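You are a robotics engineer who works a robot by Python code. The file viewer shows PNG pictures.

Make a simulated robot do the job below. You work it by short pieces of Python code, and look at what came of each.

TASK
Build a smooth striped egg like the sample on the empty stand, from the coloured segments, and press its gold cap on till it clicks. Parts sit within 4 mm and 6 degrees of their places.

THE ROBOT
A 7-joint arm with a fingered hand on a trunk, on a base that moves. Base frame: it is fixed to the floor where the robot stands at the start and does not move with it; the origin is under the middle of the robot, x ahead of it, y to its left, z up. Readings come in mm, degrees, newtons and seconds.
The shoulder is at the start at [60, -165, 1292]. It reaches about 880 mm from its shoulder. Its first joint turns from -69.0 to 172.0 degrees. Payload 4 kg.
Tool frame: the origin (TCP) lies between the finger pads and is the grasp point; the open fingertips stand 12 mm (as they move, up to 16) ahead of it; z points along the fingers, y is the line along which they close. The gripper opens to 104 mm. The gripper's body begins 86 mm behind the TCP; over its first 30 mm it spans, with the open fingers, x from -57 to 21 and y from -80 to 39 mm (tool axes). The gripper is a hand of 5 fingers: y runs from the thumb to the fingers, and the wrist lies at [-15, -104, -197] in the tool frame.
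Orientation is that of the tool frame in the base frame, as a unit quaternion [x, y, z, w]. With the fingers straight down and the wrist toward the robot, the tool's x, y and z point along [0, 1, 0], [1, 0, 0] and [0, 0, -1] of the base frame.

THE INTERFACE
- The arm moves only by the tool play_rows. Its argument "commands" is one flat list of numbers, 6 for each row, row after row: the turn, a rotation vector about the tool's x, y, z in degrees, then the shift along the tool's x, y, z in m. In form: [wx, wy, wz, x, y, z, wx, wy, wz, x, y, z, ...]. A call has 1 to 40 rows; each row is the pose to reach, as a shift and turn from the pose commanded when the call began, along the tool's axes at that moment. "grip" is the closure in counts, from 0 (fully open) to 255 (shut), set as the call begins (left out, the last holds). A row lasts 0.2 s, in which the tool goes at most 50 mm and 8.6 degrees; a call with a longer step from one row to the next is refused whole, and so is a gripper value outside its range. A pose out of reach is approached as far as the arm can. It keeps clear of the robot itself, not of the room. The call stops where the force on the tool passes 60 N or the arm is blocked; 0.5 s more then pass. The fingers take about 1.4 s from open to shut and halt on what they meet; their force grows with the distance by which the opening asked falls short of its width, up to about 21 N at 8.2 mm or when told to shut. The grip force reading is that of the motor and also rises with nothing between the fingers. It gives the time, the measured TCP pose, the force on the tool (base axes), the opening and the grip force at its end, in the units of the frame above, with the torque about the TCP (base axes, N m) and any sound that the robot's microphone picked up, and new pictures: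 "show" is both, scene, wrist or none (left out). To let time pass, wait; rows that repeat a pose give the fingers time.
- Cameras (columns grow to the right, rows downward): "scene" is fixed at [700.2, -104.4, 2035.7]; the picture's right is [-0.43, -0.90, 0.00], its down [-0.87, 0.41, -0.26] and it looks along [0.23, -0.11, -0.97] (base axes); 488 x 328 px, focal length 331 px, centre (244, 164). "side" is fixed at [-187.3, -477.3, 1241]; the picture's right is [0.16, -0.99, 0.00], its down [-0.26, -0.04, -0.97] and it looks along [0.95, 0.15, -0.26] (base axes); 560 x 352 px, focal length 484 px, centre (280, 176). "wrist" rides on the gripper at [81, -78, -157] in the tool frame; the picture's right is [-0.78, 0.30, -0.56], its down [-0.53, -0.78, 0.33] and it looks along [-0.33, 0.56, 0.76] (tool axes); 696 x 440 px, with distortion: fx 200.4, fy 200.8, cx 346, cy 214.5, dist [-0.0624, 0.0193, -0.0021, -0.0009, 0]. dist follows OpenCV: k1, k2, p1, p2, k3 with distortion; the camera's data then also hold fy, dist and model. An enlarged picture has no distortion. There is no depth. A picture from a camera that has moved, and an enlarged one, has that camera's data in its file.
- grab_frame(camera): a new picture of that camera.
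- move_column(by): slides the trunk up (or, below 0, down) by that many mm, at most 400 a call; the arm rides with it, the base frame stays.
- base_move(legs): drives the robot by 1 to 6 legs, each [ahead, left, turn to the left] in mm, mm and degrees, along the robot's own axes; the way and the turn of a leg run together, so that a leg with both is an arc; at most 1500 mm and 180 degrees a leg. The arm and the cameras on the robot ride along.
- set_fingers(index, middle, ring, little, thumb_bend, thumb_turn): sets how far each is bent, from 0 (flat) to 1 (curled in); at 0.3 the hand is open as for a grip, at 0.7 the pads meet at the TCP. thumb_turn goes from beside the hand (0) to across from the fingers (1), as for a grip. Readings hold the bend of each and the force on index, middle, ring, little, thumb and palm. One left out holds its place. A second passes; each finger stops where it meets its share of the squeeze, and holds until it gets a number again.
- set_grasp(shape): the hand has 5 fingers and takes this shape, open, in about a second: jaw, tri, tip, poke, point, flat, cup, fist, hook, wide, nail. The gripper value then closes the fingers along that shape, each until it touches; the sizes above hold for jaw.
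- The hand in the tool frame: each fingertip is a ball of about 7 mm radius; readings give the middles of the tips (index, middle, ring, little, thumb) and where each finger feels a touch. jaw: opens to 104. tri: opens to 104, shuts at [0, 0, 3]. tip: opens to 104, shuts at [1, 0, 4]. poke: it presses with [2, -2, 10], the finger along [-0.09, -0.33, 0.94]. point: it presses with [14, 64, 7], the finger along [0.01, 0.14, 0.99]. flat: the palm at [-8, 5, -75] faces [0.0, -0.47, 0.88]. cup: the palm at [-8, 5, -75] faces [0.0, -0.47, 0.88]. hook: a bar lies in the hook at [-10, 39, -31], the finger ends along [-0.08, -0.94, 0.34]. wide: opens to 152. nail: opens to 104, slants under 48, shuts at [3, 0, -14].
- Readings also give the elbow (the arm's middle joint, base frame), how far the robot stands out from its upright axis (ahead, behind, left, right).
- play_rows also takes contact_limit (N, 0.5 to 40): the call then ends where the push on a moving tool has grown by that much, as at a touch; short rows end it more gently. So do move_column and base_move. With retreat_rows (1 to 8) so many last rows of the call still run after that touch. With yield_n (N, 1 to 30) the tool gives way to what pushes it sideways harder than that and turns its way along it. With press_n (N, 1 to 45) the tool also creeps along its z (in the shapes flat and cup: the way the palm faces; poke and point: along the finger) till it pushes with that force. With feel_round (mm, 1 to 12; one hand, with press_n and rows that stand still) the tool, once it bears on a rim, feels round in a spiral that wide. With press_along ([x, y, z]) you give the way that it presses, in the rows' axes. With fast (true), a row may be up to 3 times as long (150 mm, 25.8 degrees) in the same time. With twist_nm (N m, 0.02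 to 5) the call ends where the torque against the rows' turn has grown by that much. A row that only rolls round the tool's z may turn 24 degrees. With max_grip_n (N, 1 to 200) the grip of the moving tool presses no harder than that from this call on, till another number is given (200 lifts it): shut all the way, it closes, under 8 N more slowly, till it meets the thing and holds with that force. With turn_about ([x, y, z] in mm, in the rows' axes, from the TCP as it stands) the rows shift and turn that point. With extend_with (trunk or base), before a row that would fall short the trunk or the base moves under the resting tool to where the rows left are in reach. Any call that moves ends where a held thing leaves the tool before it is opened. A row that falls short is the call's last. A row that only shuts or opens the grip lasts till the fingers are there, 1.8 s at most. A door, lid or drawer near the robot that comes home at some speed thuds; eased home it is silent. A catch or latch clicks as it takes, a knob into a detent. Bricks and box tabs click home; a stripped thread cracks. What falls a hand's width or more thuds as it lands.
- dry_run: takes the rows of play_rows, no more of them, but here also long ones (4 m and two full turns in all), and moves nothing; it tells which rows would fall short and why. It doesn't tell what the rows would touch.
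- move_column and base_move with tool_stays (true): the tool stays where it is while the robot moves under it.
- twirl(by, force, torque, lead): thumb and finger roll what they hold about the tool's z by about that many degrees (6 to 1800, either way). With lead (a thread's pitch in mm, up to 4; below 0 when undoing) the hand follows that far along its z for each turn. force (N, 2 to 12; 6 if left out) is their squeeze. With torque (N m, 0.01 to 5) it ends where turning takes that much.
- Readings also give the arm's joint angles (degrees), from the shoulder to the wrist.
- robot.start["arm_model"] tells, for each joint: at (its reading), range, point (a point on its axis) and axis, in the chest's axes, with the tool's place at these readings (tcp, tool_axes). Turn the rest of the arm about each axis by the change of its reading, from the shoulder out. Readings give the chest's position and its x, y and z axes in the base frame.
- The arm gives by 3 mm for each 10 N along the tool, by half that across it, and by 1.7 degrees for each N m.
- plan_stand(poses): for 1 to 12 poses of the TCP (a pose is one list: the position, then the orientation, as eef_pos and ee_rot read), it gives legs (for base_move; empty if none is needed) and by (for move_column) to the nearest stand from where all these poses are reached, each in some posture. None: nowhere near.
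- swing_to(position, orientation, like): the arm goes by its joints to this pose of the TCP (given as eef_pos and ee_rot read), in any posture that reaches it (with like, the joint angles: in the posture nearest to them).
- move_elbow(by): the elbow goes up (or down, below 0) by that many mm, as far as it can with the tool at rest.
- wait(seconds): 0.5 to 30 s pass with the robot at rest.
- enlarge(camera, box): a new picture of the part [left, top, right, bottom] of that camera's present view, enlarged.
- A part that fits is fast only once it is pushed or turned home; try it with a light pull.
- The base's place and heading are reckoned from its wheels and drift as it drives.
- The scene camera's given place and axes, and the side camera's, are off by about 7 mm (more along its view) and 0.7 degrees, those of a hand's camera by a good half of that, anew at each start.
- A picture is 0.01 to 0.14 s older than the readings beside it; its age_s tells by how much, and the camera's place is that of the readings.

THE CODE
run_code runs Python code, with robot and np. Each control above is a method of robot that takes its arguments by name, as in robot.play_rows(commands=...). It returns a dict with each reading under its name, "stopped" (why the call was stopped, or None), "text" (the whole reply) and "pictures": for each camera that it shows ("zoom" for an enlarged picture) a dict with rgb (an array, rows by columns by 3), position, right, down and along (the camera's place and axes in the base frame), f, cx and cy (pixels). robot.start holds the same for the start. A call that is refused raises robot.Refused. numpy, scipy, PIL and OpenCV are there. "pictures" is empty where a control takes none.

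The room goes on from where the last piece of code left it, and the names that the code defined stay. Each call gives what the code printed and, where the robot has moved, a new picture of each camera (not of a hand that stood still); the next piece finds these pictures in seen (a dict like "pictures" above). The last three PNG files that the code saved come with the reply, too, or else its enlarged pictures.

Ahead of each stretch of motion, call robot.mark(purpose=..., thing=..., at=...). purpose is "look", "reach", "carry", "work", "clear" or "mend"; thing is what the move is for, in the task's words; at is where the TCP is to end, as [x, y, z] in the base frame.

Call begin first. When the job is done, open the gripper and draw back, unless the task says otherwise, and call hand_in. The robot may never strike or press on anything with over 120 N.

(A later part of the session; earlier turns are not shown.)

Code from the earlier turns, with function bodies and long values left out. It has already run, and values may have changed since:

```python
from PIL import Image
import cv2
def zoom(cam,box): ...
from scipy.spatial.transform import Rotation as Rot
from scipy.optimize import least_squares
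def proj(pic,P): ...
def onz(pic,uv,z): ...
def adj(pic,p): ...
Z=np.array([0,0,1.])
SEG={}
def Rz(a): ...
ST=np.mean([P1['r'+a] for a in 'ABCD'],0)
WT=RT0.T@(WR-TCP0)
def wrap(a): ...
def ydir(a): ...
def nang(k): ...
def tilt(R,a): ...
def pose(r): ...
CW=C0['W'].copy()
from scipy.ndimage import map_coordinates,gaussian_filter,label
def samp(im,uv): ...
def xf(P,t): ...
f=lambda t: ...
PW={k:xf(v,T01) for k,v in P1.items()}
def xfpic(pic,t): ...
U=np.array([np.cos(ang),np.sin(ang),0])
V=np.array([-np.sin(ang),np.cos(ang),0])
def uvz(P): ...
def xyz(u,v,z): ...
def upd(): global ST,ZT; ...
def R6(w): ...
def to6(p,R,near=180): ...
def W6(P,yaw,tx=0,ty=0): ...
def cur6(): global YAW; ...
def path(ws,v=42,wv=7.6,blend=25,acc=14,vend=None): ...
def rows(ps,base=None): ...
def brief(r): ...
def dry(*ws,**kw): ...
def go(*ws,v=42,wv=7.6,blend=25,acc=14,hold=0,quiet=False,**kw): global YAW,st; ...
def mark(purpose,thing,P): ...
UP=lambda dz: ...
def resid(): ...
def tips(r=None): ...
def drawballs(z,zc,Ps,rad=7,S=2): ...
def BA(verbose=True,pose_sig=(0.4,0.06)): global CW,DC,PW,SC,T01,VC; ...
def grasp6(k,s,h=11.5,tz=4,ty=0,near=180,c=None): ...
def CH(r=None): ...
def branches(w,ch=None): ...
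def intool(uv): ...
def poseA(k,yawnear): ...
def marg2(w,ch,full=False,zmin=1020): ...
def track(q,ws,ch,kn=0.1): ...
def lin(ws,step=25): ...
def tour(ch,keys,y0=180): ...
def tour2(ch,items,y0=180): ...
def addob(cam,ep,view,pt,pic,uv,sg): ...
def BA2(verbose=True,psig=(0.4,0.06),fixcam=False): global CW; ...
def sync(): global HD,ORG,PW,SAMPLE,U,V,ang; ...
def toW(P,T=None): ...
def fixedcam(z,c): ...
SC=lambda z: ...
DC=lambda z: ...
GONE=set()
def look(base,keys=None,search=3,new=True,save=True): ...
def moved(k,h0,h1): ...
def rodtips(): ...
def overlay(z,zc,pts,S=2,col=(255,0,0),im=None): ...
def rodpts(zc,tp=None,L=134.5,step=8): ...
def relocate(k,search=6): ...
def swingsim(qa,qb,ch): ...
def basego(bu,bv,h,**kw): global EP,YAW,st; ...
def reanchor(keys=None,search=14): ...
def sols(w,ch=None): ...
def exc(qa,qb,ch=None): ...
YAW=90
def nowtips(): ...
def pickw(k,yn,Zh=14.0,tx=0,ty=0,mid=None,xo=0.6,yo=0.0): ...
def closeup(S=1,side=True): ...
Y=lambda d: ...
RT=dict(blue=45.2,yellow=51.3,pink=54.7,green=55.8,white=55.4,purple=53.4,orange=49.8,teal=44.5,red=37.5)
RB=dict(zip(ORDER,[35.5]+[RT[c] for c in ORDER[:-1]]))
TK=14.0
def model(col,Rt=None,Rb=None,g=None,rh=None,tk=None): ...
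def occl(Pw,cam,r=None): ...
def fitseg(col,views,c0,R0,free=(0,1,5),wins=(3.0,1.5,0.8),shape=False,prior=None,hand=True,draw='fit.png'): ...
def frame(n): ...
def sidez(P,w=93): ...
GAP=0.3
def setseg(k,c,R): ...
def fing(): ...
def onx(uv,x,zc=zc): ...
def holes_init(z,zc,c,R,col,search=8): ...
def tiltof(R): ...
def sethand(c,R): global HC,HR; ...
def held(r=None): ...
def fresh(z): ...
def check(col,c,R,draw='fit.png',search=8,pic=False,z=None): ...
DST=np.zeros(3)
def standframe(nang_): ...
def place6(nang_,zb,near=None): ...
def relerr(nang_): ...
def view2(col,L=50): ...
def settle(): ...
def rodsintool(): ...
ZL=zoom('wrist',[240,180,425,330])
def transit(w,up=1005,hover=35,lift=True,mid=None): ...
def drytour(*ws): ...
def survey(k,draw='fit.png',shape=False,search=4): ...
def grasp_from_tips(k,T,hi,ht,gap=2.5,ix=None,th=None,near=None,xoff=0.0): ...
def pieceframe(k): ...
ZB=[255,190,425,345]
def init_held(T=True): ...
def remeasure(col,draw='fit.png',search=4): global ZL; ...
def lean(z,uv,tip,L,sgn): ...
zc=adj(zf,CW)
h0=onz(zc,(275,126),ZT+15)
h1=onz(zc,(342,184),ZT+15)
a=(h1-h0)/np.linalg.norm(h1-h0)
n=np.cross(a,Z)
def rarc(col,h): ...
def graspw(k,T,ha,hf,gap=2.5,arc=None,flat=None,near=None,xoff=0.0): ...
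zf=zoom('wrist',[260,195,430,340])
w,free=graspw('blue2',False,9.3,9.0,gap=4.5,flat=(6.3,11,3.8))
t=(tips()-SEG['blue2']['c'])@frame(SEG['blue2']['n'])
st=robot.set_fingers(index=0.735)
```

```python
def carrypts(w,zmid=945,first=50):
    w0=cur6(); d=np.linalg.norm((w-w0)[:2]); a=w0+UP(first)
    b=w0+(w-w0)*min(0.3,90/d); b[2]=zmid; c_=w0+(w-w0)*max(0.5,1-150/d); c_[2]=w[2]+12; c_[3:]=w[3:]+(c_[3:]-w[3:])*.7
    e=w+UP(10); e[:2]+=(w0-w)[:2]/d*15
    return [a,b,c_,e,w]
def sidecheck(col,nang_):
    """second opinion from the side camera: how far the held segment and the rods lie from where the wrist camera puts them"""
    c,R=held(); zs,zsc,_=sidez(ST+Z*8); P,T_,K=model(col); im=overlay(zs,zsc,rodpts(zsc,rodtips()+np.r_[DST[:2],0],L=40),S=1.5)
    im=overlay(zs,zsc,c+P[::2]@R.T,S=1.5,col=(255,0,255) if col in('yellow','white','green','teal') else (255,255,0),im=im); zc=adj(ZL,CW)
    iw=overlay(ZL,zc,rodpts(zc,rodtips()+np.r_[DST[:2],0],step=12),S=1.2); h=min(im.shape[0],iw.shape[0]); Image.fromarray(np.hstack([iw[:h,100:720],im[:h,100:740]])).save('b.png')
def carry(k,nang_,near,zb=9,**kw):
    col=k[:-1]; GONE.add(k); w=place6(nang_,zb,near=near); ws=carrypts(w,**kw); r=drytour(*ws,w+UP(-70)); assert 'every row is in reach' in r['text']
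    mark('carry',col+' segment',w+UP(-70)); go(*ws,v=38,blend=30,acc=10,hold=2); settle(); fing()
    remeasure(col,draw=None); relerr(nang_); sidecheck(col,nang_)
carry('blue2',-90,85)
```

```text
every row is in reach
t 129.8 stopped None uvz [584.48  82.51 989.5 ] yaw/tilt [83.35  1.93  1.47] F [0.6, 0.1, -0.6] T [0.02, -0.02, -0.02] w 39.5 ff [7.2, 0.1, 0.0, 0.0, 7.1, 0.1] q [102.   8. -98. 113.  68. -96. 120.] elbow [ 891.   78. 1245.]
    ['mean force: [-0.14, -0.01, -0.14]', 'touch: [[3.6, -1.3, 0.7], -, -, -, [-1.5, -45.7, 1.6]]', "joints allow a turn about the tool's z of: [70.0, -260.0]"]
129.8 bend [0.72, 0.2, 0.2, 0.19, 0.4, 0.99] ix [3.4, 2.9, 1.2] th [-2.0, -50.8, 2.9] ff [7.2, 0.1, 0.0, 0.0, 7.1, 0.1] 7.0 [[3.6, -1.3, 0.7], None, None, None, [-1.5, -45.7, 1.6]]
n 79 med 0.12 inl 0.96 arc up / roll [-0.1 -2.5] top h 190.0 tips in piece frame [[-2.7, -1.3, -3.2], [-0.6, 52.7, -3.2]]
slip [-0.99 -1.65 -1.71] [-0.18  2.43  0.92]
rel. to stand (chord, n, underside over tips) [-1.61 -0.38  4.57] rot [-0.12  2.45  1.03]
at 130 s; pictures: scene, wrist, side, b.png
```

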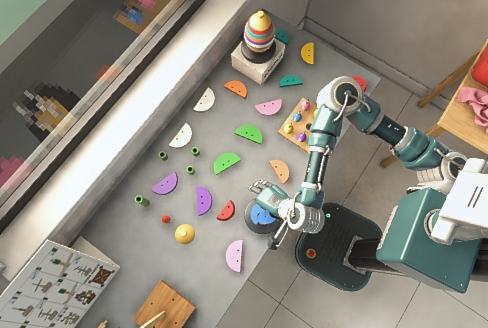

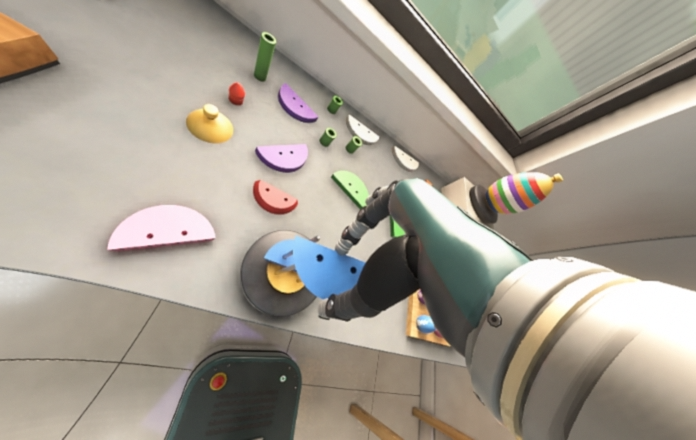

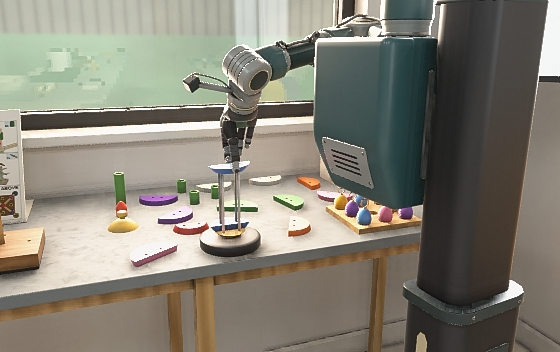

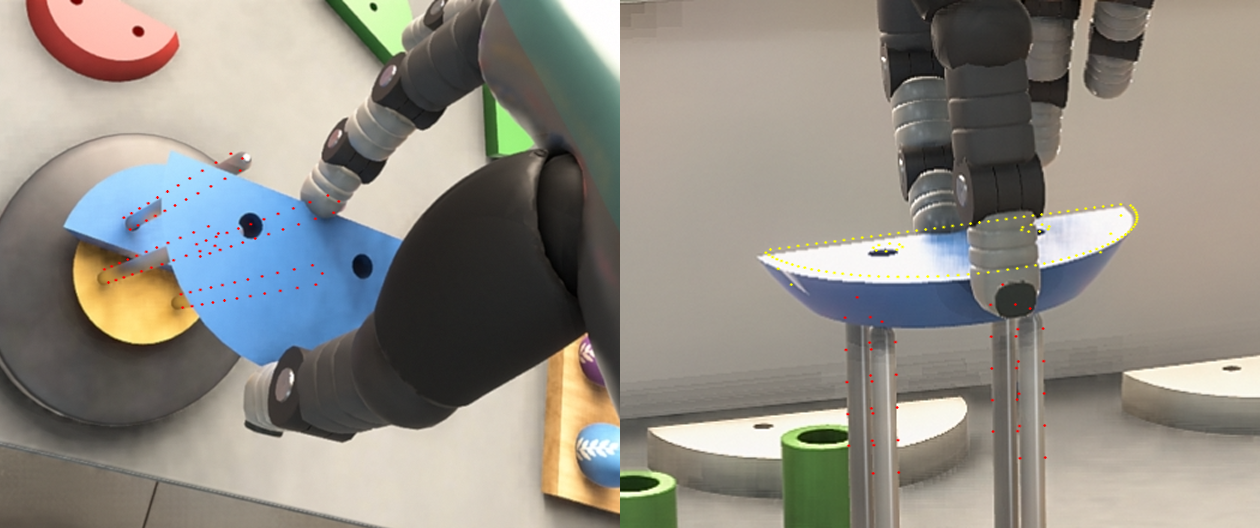

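```python
def remeasure2(col,draw='fit.png',extra=()):
    global ZL
    ZL=zoom('wrist',ZB); fresh(ZL); c0,R0=held(); zc=adj(ZL,CW); c=holes_init(ZL,zc,c0,R0,col,3)
    c,R,info=fitseg(col,[(ZL,zc,1)],c,R0,free=range(6),wins=(2,1.2,.8),draw=None,prior=[10,10,3,5,5,10])
    c,R,info=fitseg(col,[(ZL,zc,1),sidez(ST+Z*12),*extra],c,R,free=range(6),wins=(2,1.2,.8),draw=draw,prior=[10,10,3,5,5,10])
    print('n',info['n'],'med',info['med'],'inl',info['inl'],'side changed it by',info['x'][:6],'slip',(c-c0)@R0,np.degrees(Rot.from_matrix(R0.T@R).as_rotvec())); sethand(c,R); return c,R
c,R=remeasure2('blue'); relerr(-90)
```

```text
n 200 med 0.32 inl 0.8 side changed it by [-0.26 -0.23 -0.69 -0.18  0.99 -0.38] slip [-0.35 -0.29 -0.85] [-0.37  1.17 -0.44]
rel. to stand (chord, n, underside over tips) [-2.   -0.68  3.74] rot [-0.51  3.62  0.6 ]
at 130 s; pictures: fit.png
```

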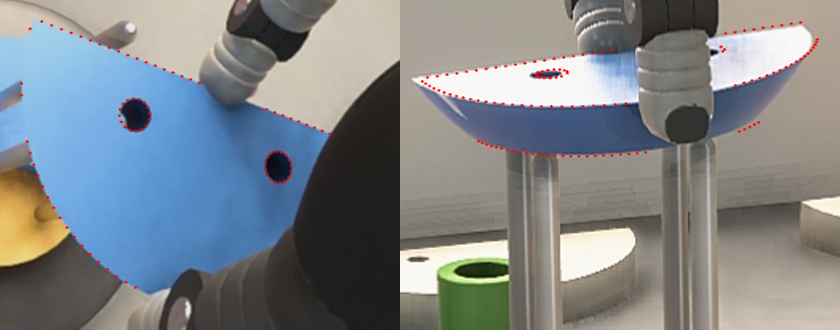

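```python
def scenez(P,w=81):
    c=proj(SC(robot.start['pictures']['scene']),P); z=zoom('scene',[c[0]-w/2,c[1]-w/3,c[0]+w/2,c[1]+w/3]); return (z,SC(z),1.0)
c,R=held(); P,T_,K=model('blue'); top=c+P[K<3]@R.T
zw=zoom('wrist',[262,222,378,295]); zc=adj(zw,CW); im=overlay(zw,zc,rodpts(zc,step=12),S=1.5); Image.fromarray(overlay(zw,zc,top,S=1.5,col=(255,255,0),im=im)).save('a.png')
zs,zc,_=scenez(ST); im=overlay(zs,zc,rodtips(),S=2); Image.fromarray(overlay(zs,zc,top,S=2,col=(255,255,0),im=im)[100:560,200:800]).save('b.png')
v=sidez(ST+Z*12); print(fitseg('blue',[v],c,R,free=(0,2,3,4),wins=(2,1.2,.8),prior=[10,10,5,5])[2])
```

```text
{'x': array([ 1.44,  0.  , -0.24,  0.27, -0.72,  0.  ,  0.  ,  0.  ,  0.  ,  0.  ,  0.  ]), 'n': 128, 'med': 0.2, 'inl': 0.91, 'sd': array([0.06, 0.04, 0.1 , 0.06])}
at 130 s; pictures: a.png, b.png, fit.png
```

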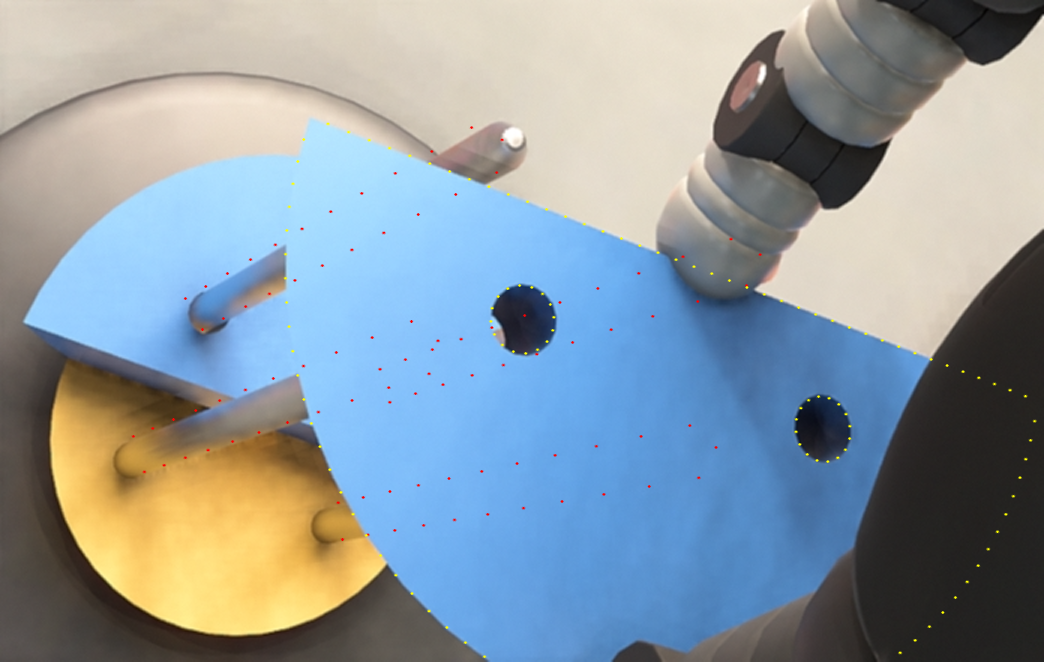

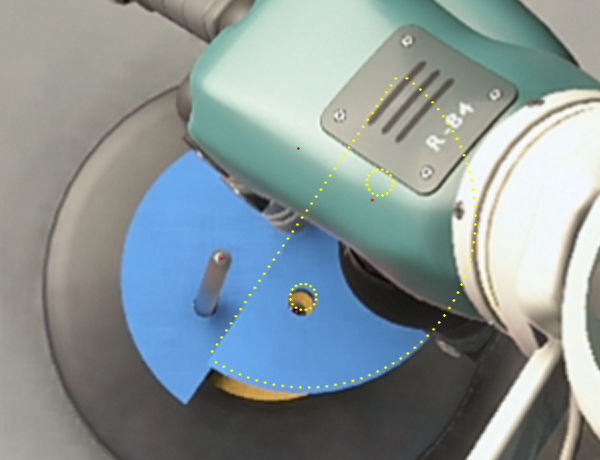

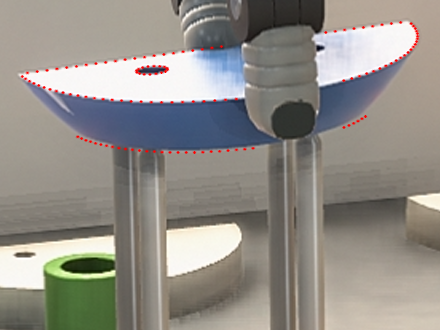

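```python
def occl2(Pw,cam,wristcam):
    hid=occl(Pw,cam)
    if wristcam: return hid
    p,R=pose(st); el=(np.array(st['elbow'])-p)@R
    caps=[([x,33,-88],[x*.6-5,-70,-160],21) for x in(2,-18,-38)]+[([-15,-70,-160],WT,44),(WT,el,48),([88,-88,-170],[20,-100,-190],24)]
    Pt=(Pw-p)@R; c=(cam-p)@R; d=Pt-c; L=np.linalg.norm(d,axis=1); d=d/L[:,None]
    for a,b,rad in caps:
        for t in np.linspace(0,1,12):
            q=np.array(a)*(1-t)+np.array(b)*t-c; s=d@q; hid|=((q@q-s*s)<rad*rad)&(s<L)
    return hid
def edges(im,zc,Pw,Tw,win,vis):
    uv=proj(zc,Pw); t=proj(zc,Pw+Tw/np.linalg.norm(Tw,axis=1)[:,None]*.1)-uv; nn=np.c_[-t[:,1],t[:,0]]/np.linalg.norm(t,axis=1)[:,None]
    wpx=win*zc['f']/((Pw-zc['position'])@zc['along'])+1.0; N=len(Pw)
    vis=vis&(uv>wpx[:,None]+2).all(1)&(uv[:,0]<im.shape[1]-wpx-2)&(uv[:,1]<im.shape[0]-wpx-2)
    ss=np.linspace(-1,1,41); off=ss[None]*wpx[:,None]; q=uv[:,None]+off[...,None]*nn[:,None]
    gr=np.linalg.norm(samp(im,q+.7*nn[:,None])-samp(im,q-.7*nn[:,None]),axis=2); i=(gr*np.exp(-.5*ss**2/.8)).argmax(1); g0=gr[np.arange(N),i]
    ww=np.clip(gr-.6*g0[:,None],0,None)*(np.abs(off-off[np.arange(N),i][:,None])<2.0); d=(ww*off).sum(1)/(ww.sum(1)+1e-9)
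    return vis&(g0>8)&(i>0)&(i<40),uv+d[:,None]*nn,nn
RR=2.72; NL=0   # rod radius, layers under the one being built
def joint(col,draw='fit.png',usescene=True,nang_=None):
    """held segment and the arm reading's offset, from wrist, side and scene pictures; the rods are the reference"""
    global ZL,DST
    ZL=zoom('wrist',ZB); fresh(ZL); c0,R0=held(); zc=adj(ZL,CW); c=holes_init(ZL,zc,c0,R0,col,3)
    c,R1,info=fitseg(col,[(ZL,zc,1)],c,R0,free=range(6),wins=(2.5,1.2,.8),draw=None,prior=[10,10,3,5,5,10])
    views=[(ZL,zc,1),sidez(c)]+([scenez(c)] if usescene else []); ims=[gaussian_filter(v[0]['rgb'].astype(np.float32),(0.7,0.7,0)) for v in views]
    P,T,K=model(col); x=np.zeros(9); x[6:8]=DST[:2]*.5
    def wl(x): R=R1@Rot.from_rotvec(np.radians(x[3:6])).as_matrix(); return c+x[:3],R
    RP=[]
    for tp in rodtips():
        d=np.cross(tp-zc['position'],Z); d/=np.linalg.norm(d)
        for h in np.arange(7,134.5-14*(NL+1),3.): RP+=[tp-Z*h+RR*d,tp-Z*h-RR*d]
    RP=np.array(RP).reshape(-1,3)
    for win in(2.2,1.5,1.0,0.7,0.7):
        cc,R=wl(x); Pw=cc+P@R.T; M=[]
        for j,(im,(z,zcj,wt)) in enumerate(zip(ims,views)):
            cl=(zcj['position']-cc)@R; vis=np.ones(len(K),bool); rad=P[:,:2]/np.linalg.norm(P[:,:2],axis=1)[:,None]
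            fac=((cl-P)*np.c_[rad,np.full(len(K),(RB[col]-RT[col])/TK)]).sum(1)/np.linalg.norm(cl-P,axis=1); vis[(K==3)&(fac<0.2)]=False
            if -cl[1]/np.linalg.norm(cl)<0.15: vis[K>=4]=False
            vis&=~occl2(Pw,zcj['position'],j==0)
            M.append((zcj,)+edges(im,zcj,Pw-(x[6:9] if j else 0),T@R.T,np.where(K==2,min(win,1.5),win) if j else 0.8,vis))
        if len(RP):
            hull=cv2.convexHull(proj(zc,Pw).astype(np.float32)); uv=proj(zc,RP+x[6:9]); vis=~occl(RP+x[6:9],zc['position'])&np.array([cv2.pointPolygonTest(hull,tuple(map(float,q)),True)<-5 for q in uv])
            vr,qr,nr=edges(ims[0],zc,RP+x[6:9],np.tile(Z,(len(RP),1)),min(win,1.6),vis)
        def f(x):
            cc,R=wl(x); Pw=cc+P@R.T
            r=[(((proj(zcj,Pw-(x[6:9] if j else 0))-q)*nn).sum(1)*np.where(K>=3,.6,1))[vis] for j,(zcj,vis,q,nn) in enumerate(M)]
            if len(RP): r.append((((proj(zc,RP+x[6:9])-qr)*nr).sum(1)*.6)[vr])
            return np.concatenate(r+[x/[10,10,10,10,10,10,1.5,1.5,1.2]])
        s=least_squares(f,x,loss='cauchy',f_scale=max(.6,win)); x=s.x
    cc,R=wl(x); Pw=cc+P@R.T; sd=np.sqrt(np.diag(np.linalg.inv(s.jac.T@s.jac))); res=np.abs(s.fun)
    print('pts',[int(m[1].sum()) for m in M],int(vr.sum()) if len(RP) else 0,'inl %.2f'%(res<1).mean(),'arm offset',x[6:9],'sd',sd[6:9],'slip',(cc-c0)@R0,np.degrees(Rot.from_matrix(R0.T@R).as_rotvec()))
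    sethand(cc,R); DST=np.r_[x[6:8],0]; global DZ; DZ=x[8]
    if draw:
        o=[]
        for j,((z,zcj,wt),m) in enumerate(zip(views,M)):
            uv=proj(zcj,Pw-(x[6:9] if j else 0)); tp=proj(zcj,rodtips()+(0 if j else x[6:9])); al=np.r_[uv,tp]; lo=al.min(0)-10; hi=al.max(0)+10; S=min(3,400/(hi-lo)[0],300/(hi-lo)[1])
            im=cv2.warpAffine(z['rgb'],np.array([[S,0,(.5-lo[0])*S-.5],[0,S,(.5-lo[1])*S-.5]]),(int((hi-lo)[0]*S),300),flags=cv2.INTER_CUBIC)
            for q in uv[m[1]]: cv2.circle(im,tuple(int(v*16) for v in (q-lo)*S-.5),10,(255,0,0) if col not in('red','orange') else (0,0,255),-1,cv2.LINE_AA,4)
            for q in tp: cv2.circle(im,tuple(int(v*16) for v in (q-lo)*S-.5),20,(0,255,0),-1,cv2.LINE_AA,4)
            o.append(im)
        Image.fromarray(np.hstack(o)).save(draw)
    if nang_ is not None: relerr(nang_)
    return cc,R
DZ=0
def standframe(nang_):
    a=(PW['rC']+PW['rD']-PW['rA']-PW['rB'])/36+np.cross((PW['rA']+PW['rC']-PW['rB']-PW['rD'])/24,Z)*(24/36)**2; a/=np.linalg.norm(a)
    return ST+np.r_[DST[:2],DZ],frame(Rz(nang_+DST[2])@a)
c,R=joint('blue',nang_=-90)
```

```text
pts [79, 130, 55] 68 inl 0.94 arm offset [ 0.81 -0.99  0.83] sd [0.2  0.11 0.38] slip [0.26 0.2  0.65] [ 0.25 -0.76  0.23]
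rel. to stand (chord, n, underside over tips) [-0.44 -0.26  3.54] rot [-0.25  2.87  0.83]
at 130 s; pictures: fit.png
```

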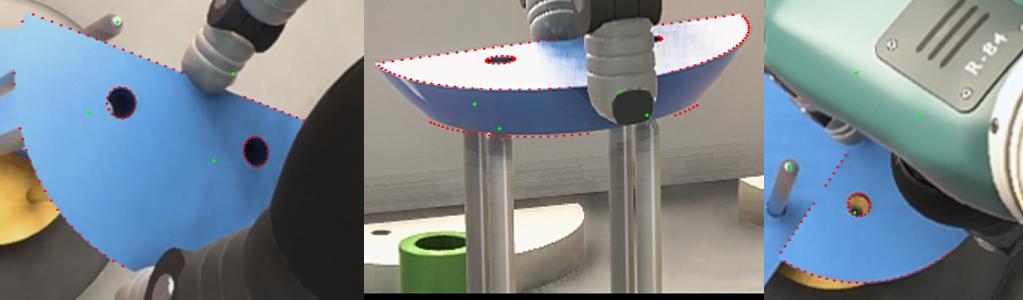

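```python
def depth_for(nang_,ztip):
    w=place6(nang_,0); R=R6(w); t=(rodtips()+np.r_[DST[:2],DZ]-w[:3])@R; return ztip-t[:,2].min()
def thread(k,nang_,zb,limit=3,z0=2.5):
    col=k[:-1]; w=place6(nang_,zb); mark('carry',col+' segment',w)
    go(place6(nang_,z0),place6(nang_,-2),w,v=5,wv=2.5,blend=1,acc=5,contact_limit=limit,hold=1); settle(); fing()
    remeasure(col,draw=None); relerr(nang_); rodsintool(); view2(col)
zb=depth_for(-90,-65); print(zb)
thread('blue2',-90,zb)
```

```text
-75.58644081460238
t 133.8 stopped None uvz [584.96  82.35 908.4 ] yaw/tilt [82.36  2.08  4.12] F [-0.7, 0.0, 0.3] T [0.01, 0.0, -0.02] w 39.4 ff [7.2, 0.0, 0.0, 0.1, 7.6, 0.0] q [  95.    7. -106.  113.   57.  -91.  127.] elbow [ 886.   84. 1197.]
    ['touch: [[4.3, -1.7, 0.9], -, -, -, [-0.6, -45.9, 2.0]]', "joints allow a turn about the tool's z of: [60.0, -80.0]"]
133.8 bend [0.72, 0.2, 0.2, 0.19, 0.4, 0.99] ix [3.4, 2.9, 1.2] th [-2.9, -52.3, 1.5] ff [7.2, 0.0, 0.0, 0.1, 7.6, 0.0] 7.4 [[4.3, -1.7, 0.9], None, None, None, [-0.6, -45.9, 2.0]]
n 54 med 0.45 inl 0.65 arc up / roll [19.8 -6.9] top h 106.5 tips in piece frame [[0.5, -6.2, 3.3], [-0.5, 46.4, -14.6]]
slip [-2.96  5.79 -3.86] [20.32  6.18 -3.15]
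rel. to stand (chord, n, underside over tips) [ -2.62   4.29 -79.69] rot [20.03  6.48 -3.2 ]
rod tips in tool [[29.0, 7.0, -61.0], [26.0, -17.0, -61.0], [-6.0, 12.0, -64.0], [-10.0, -12.0, -63.0]]
at 134 s; pictures: scene, wrist, side, b.png
```

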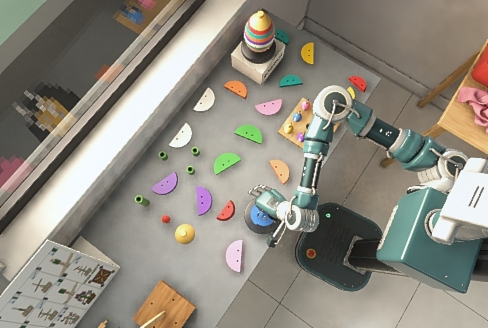

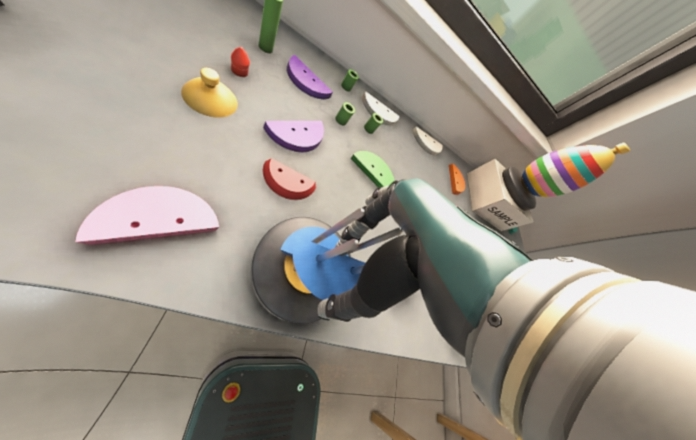

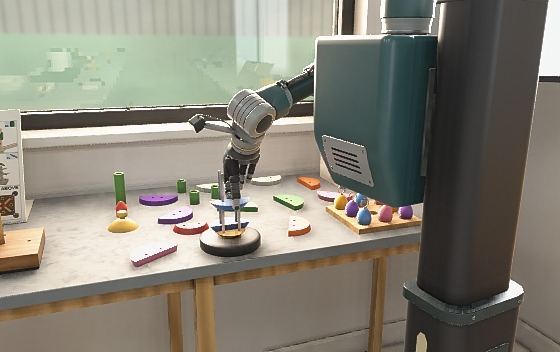

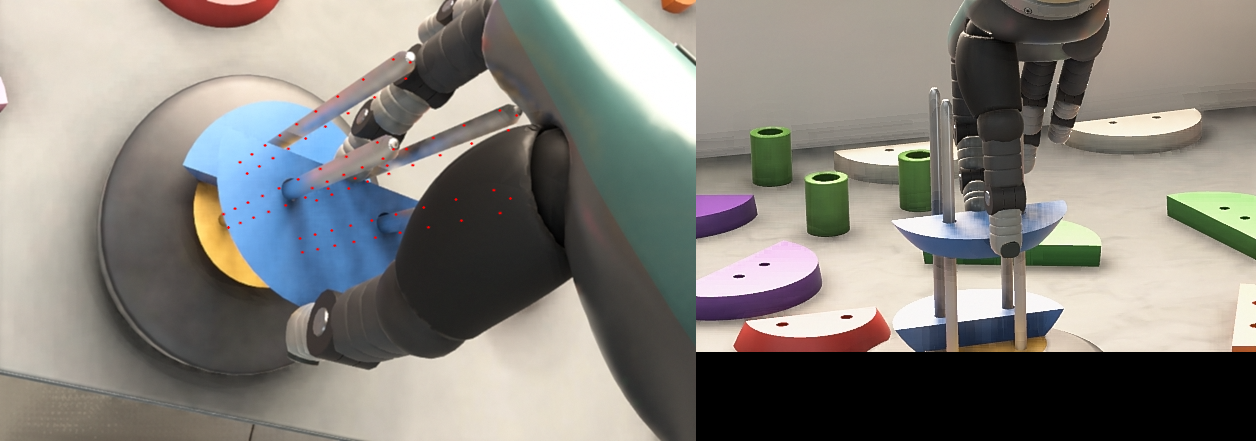

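```python
def stackview(name='b.png'):
    v=sidez(ST-Z*75,w=150); Image.fromarray(v[0]['rgb']).save(name)
mark('clear','blue segment',cur6()+UP(95))
st=robot.set_fingers(index=0.57,thumb_bend=0.32); brief(st); fing(); stackview()
w,free=graspw('yellow1',False,9.3,9,arc=(3,-49,3),flat=(6.5,16,4),near=80); print(uvz(w[:3]),w[3:])
ws=transit(w); back=W6(np.r_[ST[:2],1000],180); drytour(*ws,w,ws[3],ws[2],back,back+UP(-85))
```

```text
t 135.1 stopped None uvz [585.2   82.56 908.7 ] yaw/tilt [82.52  2.08  4.12] F [-0.5, -0.6, -0.5] T [-0.03, -0.01, -0.02] w 69.2 ff [0.1, 0.0, 0.0, 0.1, 0.1, 0.0] q [  95.    7. -106.  114.   57.  -91.  127.] elbow [ 888.   85. 1196.]
    ['mean force: [-0.68, -0.13, 0.18]']
135.1 bend [0.56, 0.2, 0.2, 0.19, 0.34, 0.99] ix [4.5, 24.7, 3.6] th [-3.9, -59.0, 1.0] ff [0.1, 0.0, 0.0, 0.1, 0.1, 0.0] 0.0 None
[1164.41   84.78  813.46] [77.88 -0.62  0.  ]
would fall short: row 3, 8, 9 (row 3: joint 4 at its end (1 is at the shoulder); short by 302.0 mm and 4.0 degrees; another posture of the arm reaches the last pose; with extend_with the robot looks for a place from which the rows are in reach)
at 135 s; pictures: scene, wrist, side, b.png
```

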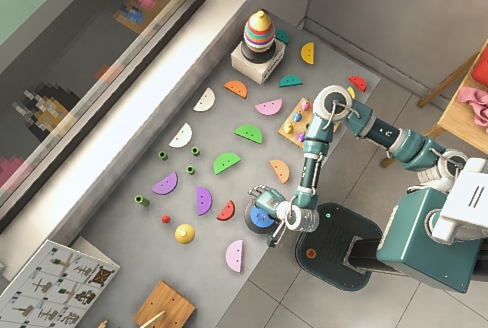

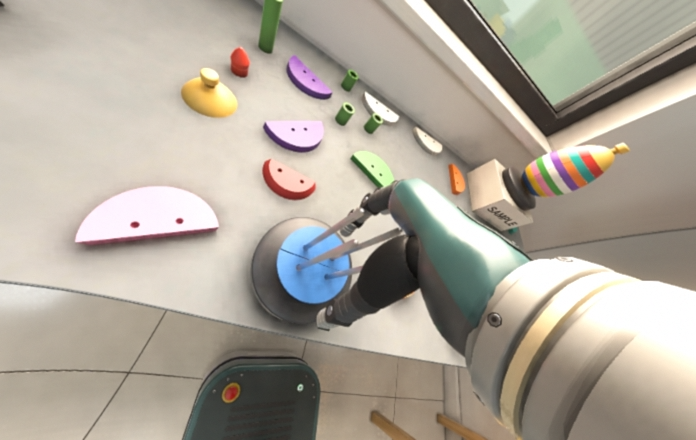

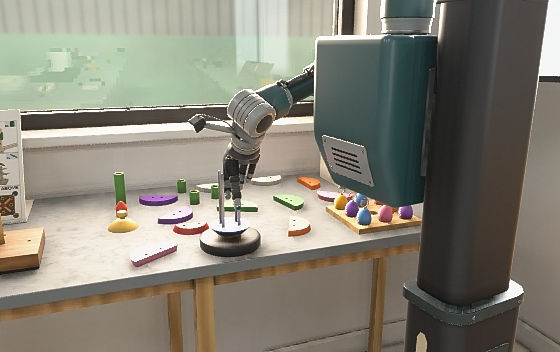

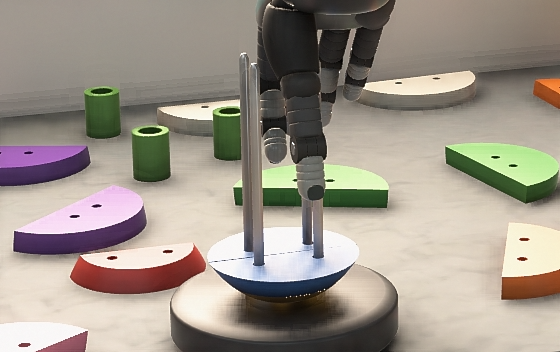

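```python
w0=cur6(); a=w0.copy(); a[2]=1010
for vv in(200,240):
    ws=[a,W6(xyz(720,vv-30,1005),82,1,1),W6(xyz(930,vv,960),80),W6(xyz(1110,vv-60,935),78),w+UP(90),w+UP(35)]
    bk=[w+UP(90),W6(xyz(1100,vv-60,940),95),W6(xyz(920,vv,970),130),W6(xyz(720,vv-60,1010),170),back,back+UP(-85)]
    drytour(*ws,w,*bk); q,worst,err,mm,ez=track(st['joint angles'],lin([cur6(),*ws,w]),CH()); print(q.round(),worst,mm,ez)
```

```text
every row is in reach
[  85.  106. -119.  117.   35.  -34.   64.] 0.01241534842407409 17.836033894631996 1167.1666410726452
every row is in reach
[  84.  106. -118.  117.   35.  -34.   64.] 0.012411635984770577 20.186560925543702 1170.4581318707271
at 135 s; pictures: scene, wrist, side
```

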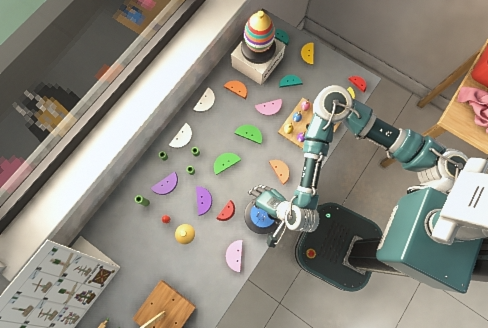

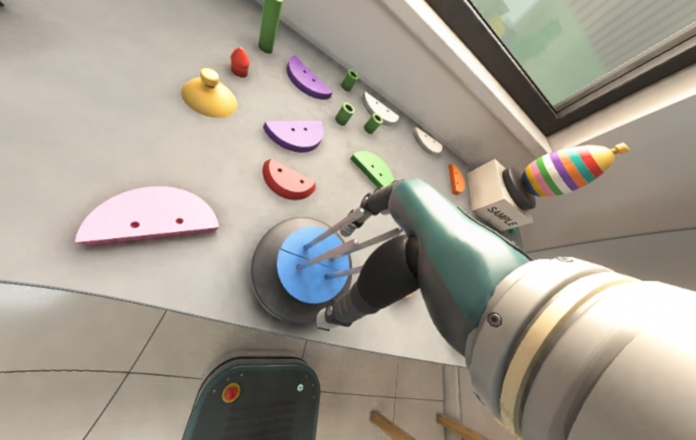

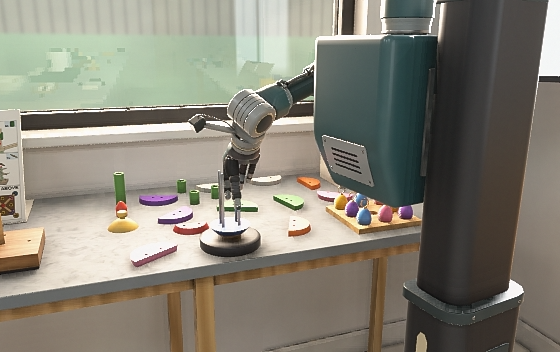

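```python
vv=210; ws=[a,W6(xyz(720,vv-30,1005),82,1,1),W6(xyz(930,vv,960),80),W6(xyz(1110,vv-60,935),78),w+UP(90),w+UP(32)]
mark('reach','yellow segment',w); NL=1
go(*ws,blend=22); settle()
st=robot.set_fingers(thumb_bend=0.385); fing()
c,R=survey('yellow1',shape=True)
```

```text
t 140.7 stopped None uvz [1163.1    83.62  845.4 ] yaw/tilt [78.07 -0.89 -0.06] F [0.5, 0.0, -0.1] T [-0.01, 0.0, -0.03] w 67.6 ff [0.0, 0.1, 0.0, 0.0, 0.0, 0.1] q [ 100.  112. -122.  122.   44.  -44.   50.] elbow [1245. -317. 1146.]
    ["joints allow a turn about the tool's z of: [120.0, -20.0]"]
141.6 bend [0.56, 0.2, 0.2, 0.19, 0.37, 0.98] ix [5.4, 25.0, 4.2] th [-2.2, -50.2, 2.6] ff [0.1, 0.0, 0.1, 0.1, 0.1, 0.0] 0.0 None
shape [-0.04  0.  ] z 0.51
yellow1 n 106 med 0.11 inl 1.0 moved by [ 1.7 -0.5  0.5] -0.0 top h 14.5
at 142 s; pictures: scene, wrist, side, fit.png
```

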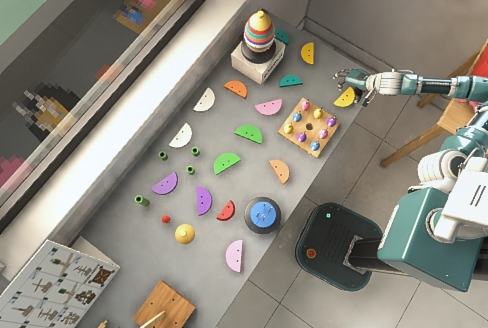

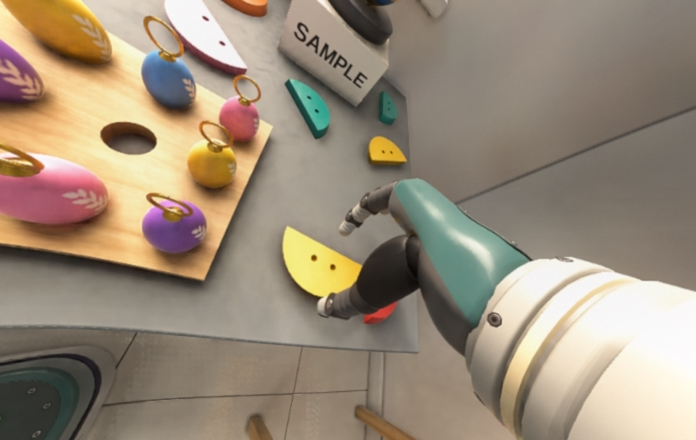

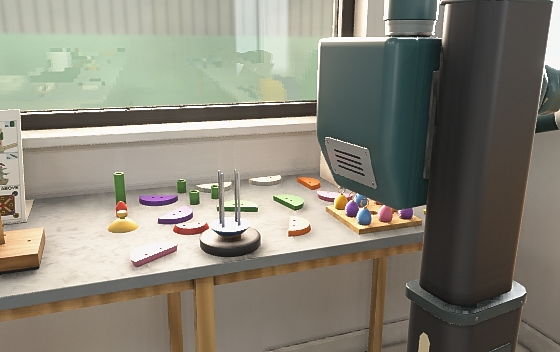

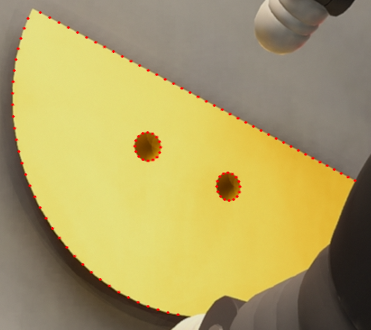

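```python
def grab(k,T,close,flat,ha=9.3,hf=9.0,gap=4.0,arc=None,xoff=0.):
    col=k[:-1]; w,free=graspw(k,T,ha,hf,gap=gap,flat=flat,arc=arc,xoff=xoff); print(uvz(w[:3]),w[3:],'room at the flat face',round(free,1)); assert free>2.5
    mark('reach',col+' segment',w); go(w+UP(14),w,v=12,blend=4,hold=2,quiet=True); settle(); print('err',(cur6()-w).round(1),'elbow',uvz(st['elbow']).round())
    survey(k,draw=None); pieceframe(k); t=(tips()-SEG[k]['c'])@frame(SEG[k]['n']); ia,if_=(0,4) if T else (4,0)
    assert abs(t[ia,2]+14-ha)<2.6 and abs(t[ia,0]-xoff)<3.5, 'check the height'
    closeon(k,T,close)
def closeon(k,T,close):
    global st
    st=robot.set_fingers(**close); fing(); settle(); sethand(*init_held(T)); remeasure(k[:-1],search=6)
grab('yellow1',False,dict(index=0.725),flat=(5.8,12,3.8))
```

```text
[1164.22   86.02  813.71] [73.71 -0.83  0.  ] room at the flat face 6.6
err [-1.8  1.3 -0.5 -0.1  0.2  0.2] elbow [1252. -290. 1151.]
yellow1 n 92 med 0.21 inl 1.0 moved by [-1.8  1.1  0.2] -0.02 top h 14.7
tips in piece frame [[-1.9, -13.4, -6.0], [-25.1, -61.1, -2.7], [-43.0, -57.3, 3.3], [-58.2, -46.0, 22.4], [0.2, 62.2, -5.3]]
144.2 bend [0.71, 0.2, 0.2, 0.19, 0.37, 0.97] ix [8.1, 3.9, 3.2] th [3.1, -57.1, 2.0] ff [4.2, 0.0, 0.0, 0.1, 4.2, 0.0] 3.9 [[6.0, -0.2, 2.0], None, None, None, [2.3, -49.6, 0.4]]
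n 86 med 0.07 inl 1.0 arc up / roll [-2.2  1.3] top h 16.4 tips in piece frame [[2.3, -0.5, -7.0], [1.7, 60.7, -4.1]]
slip [-2.45 -4.22  2.63] [-2.17 -1.25 -0.59]
at 144 s; pictures: scene, wrist, side, fit.png
```

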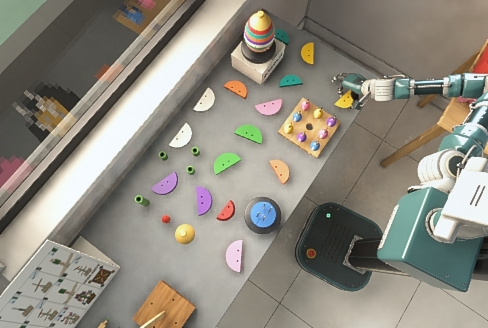

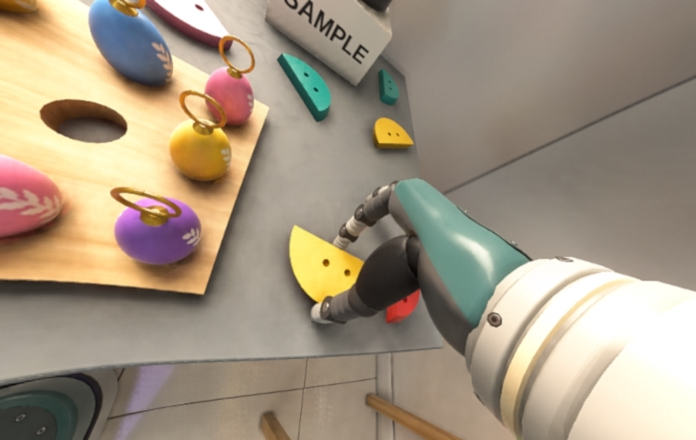

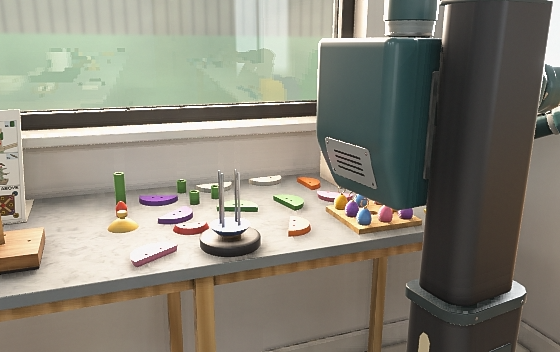

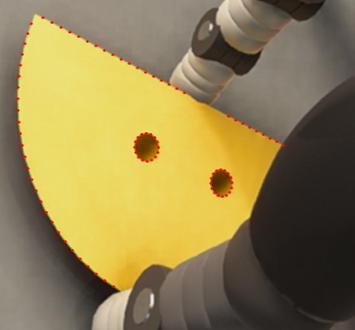

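```python
def carry(k,nang_,near,zb=9,via=None,**kw):
    global DST,DZ
    col=k[:-1]; GONE.add(k); DST=np.zeros(3); DZ=0; w=place6(nang_,zb,near=near); ws=carrypts(w,**kw)
    if via is not None: ws=[ws[0],*via,ws[-2],w]
    r=drytour(*ws,w+UP(-70)); assert 'every row is in reach' in r['text']
    mark('carry',col+' segment',w+UP(-70)); go(*ws,v=40,blend=30,acc=10,hold=1); settle(); fing()
    joint(col,nang_=nang_)
carry('yellow1',0,175,via=[W6(xyz(1130,130,945),85),W6(xyz(920,200,975),122),W6(xyz(720,140,1012),160)],first=80)
```

```text
every row is in reach
t 150.0 stopped None uvz [581.97  90.62 989.4 ] yaw/tilt [175.9    1.47  -1.31] F [0.2, -0.6, -0.3] T [-0.02, 0.0, 0.0] w 46.4 ff [6.1, 0.0, 0.0, 0.1, 5.9, 0.0] q [ 98.  26. -97. 109.  91. -50.   6.] elbow [ 995.   71. 1219.]
    ['touch: [[8.0, 1.1, 3.2], -, -, -, [4.3, -49.1, 1.0]]', "joints allow a turn about the tool's z of: [180.0, -170.0]"]
150.0 bend [0.7, 0.2, 0.2, 0.19, 0.35, 0.96] ix [6.7, 7.0, 3.2] th [4.7, -55.5, 3.0] ff [6.1, 0.0, 0.0, 0.1, 5.9, 0.0] 5.4 [[8.0, 1.1, 3.2], None, None, None, [4.3, -49.1, 1.0]]
pts [86, 146, 36] 52 inl 0.98 arm offset [-1.58 -0.81 -1.02] sd [0.12 0.17 0.34] slip [-0.28 -1.72 -1.03] [-0.44 -1.13 -2.11]
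rel. to stand (chord, n, underside over tips) [-5.75 -0.19  4.45] rot [-0.27 -1.22 -2.45]
at 150 s; pictures: scene, wrist, side, fit.png
```

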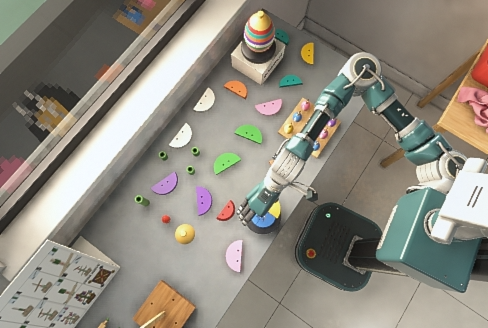

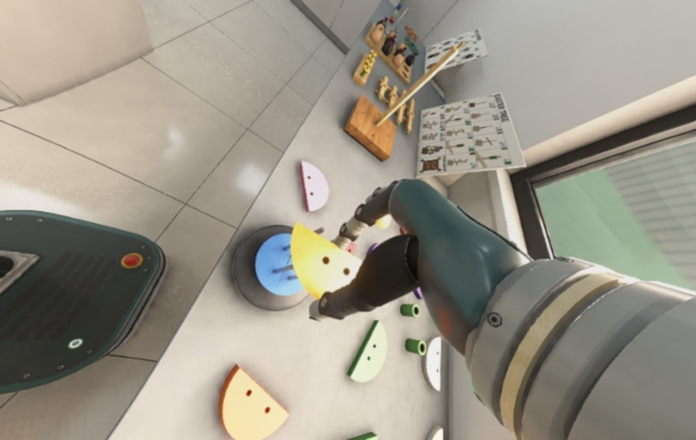

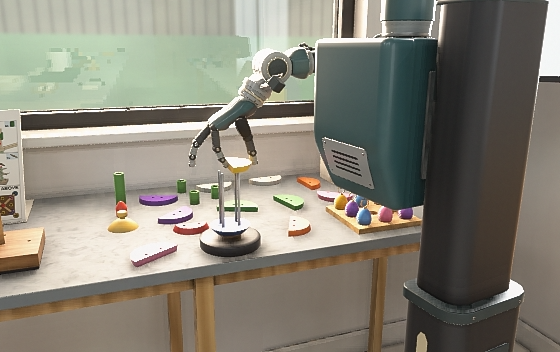

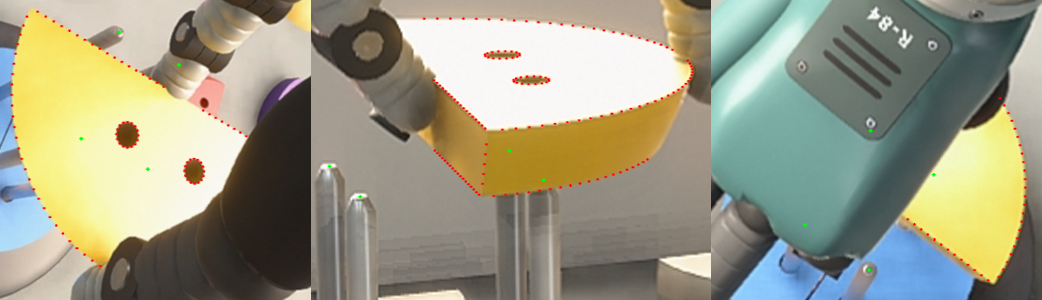

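```python
CMD=None
def go(*ws,v=42,wv=7.6,blend=25,acc=14,hold=0,quiet=False,long=False,**kw):
    global st,YAW,CMD
    meas=pose(st)
    if CMD is None or np.linalg.norm(CMD[0]-meas[0])>6: CMD=meas
    else: CMD=(CMD[0]+0.3*(meas[0]-CMD[0]),CMD[1]@Rot.from_rotvec(0.3*Rot.from_matrix(CMD[1].T@meas[1]).as_rotvec()).as_matrix())
    base=CMD if long else meas
    ps=path([to6(*base,near=cur6()[3]),*ws],v=v,wv=wv,blend=blend,acc=acc); ps=np.r_[ps,np.tile(ps[-1],(hold,1))]
    assert len(ps)<=40,len(ps)
    rw=rows(ps,base); st=robot.play_rows(commands=rw,**kw); YAW=ps[-1][3] if not st['stopped'] else (YAW+ps[-1][3])/2
    CMD=None if st['stopped'] else (CMD[0]+CMD[1]@np.array(rw[-3:])*1000,CMD[1]@Rot.from_rotvec(np.radians(rw[-6:-3])).as_matrix())
    if not quiet or st['stopped']: brief(st)
    return st
def thread(k,nang_,zb,limit=3,z0=3):
    col=k[:-1]; w=place6(nang_,zb); mark('carry',col+' segment',w)
    c,R=held(); z0=max(z0,min(6,c[2]-TK-ST[2]-DZ-2))
    go(place6(nang_,z0),place6(nang_,-2),w,v=5,wv=2.5,blend=1,acc=5,contact_limit=limit,hold=1); settle(); fing(); relerr(nang_); rodsintool()
    global ZL
    ZL=zoom('wrist',ZB); view2(col)
zb=depth_for(0,-62); w=place6(0,zb); print(zb,((rodtips()+np.r_[DST[:2],DZ]-w[:3])@R6(w)).round(1))
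thread('yellow1',0,zb)
```

```text
-72.19766195608302 [[ -8.3  21.7 -60.9]
 [ 15.7  20.9 -61.9]
 [ -9.5 -14.3 -59.7]
 [ 14.3 -15.1 -60.7]]
t 152.6 stopped stopped in row 11: the force on the tool changed by as much as was asked; the commanded pose now lies on the row's line, as far along as the tool got uvz [581.34  88.11 949.8 ] yaw/tilt [177.9    2.05  -2.56] F [2.8, 0.2, -0.3] T [0.01, 0.06, -0.12] w 44.8 ff [10.7, 0.0, 0.0, 0.0, 11.8, 0.0] q [  95.   25. -100.  109.   86.  -47.    5.] elbow [ 994.   76. 1199.]
    ['touch: [[6.4, 5.6, 4.2], -, -, -, [-1.5, -43.8, -1.0]]', "joints allow a turn about the tool's z of: [160.0, -170.0]", "stopped in row 11: the force on the tool changed by as much as was asked; the commanded pose now lies on the row's line, as far along as the tool got"]
152.6 bend [0.67, 0.2, 0.2, 0.19, 0.42, 0.98] ix [7.1, 11.9, 3.4] th [-1.3, -49.3, 3.5] ff [10.7, 0.0, 0.0, 0.0, 11.8, 0.0] 10.9 [[6.4, 5.6, 4.2], None, None, None, [-1.5, -43.8, -1.0]]
rel. to stand (chord, n, underside over tips) [ -3.61   2.13 -33.57] rot [ 0.25  0.09 -0.22]
rod tips in tool [[-3.0, 25.0, -24.0], [21.0, 24.0, -25.0], [-4.0, -11.0, -22.0], [19.0, -12.0, -23.0]]
at 153 s; pictures: scene, wrist, side, b.png
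```

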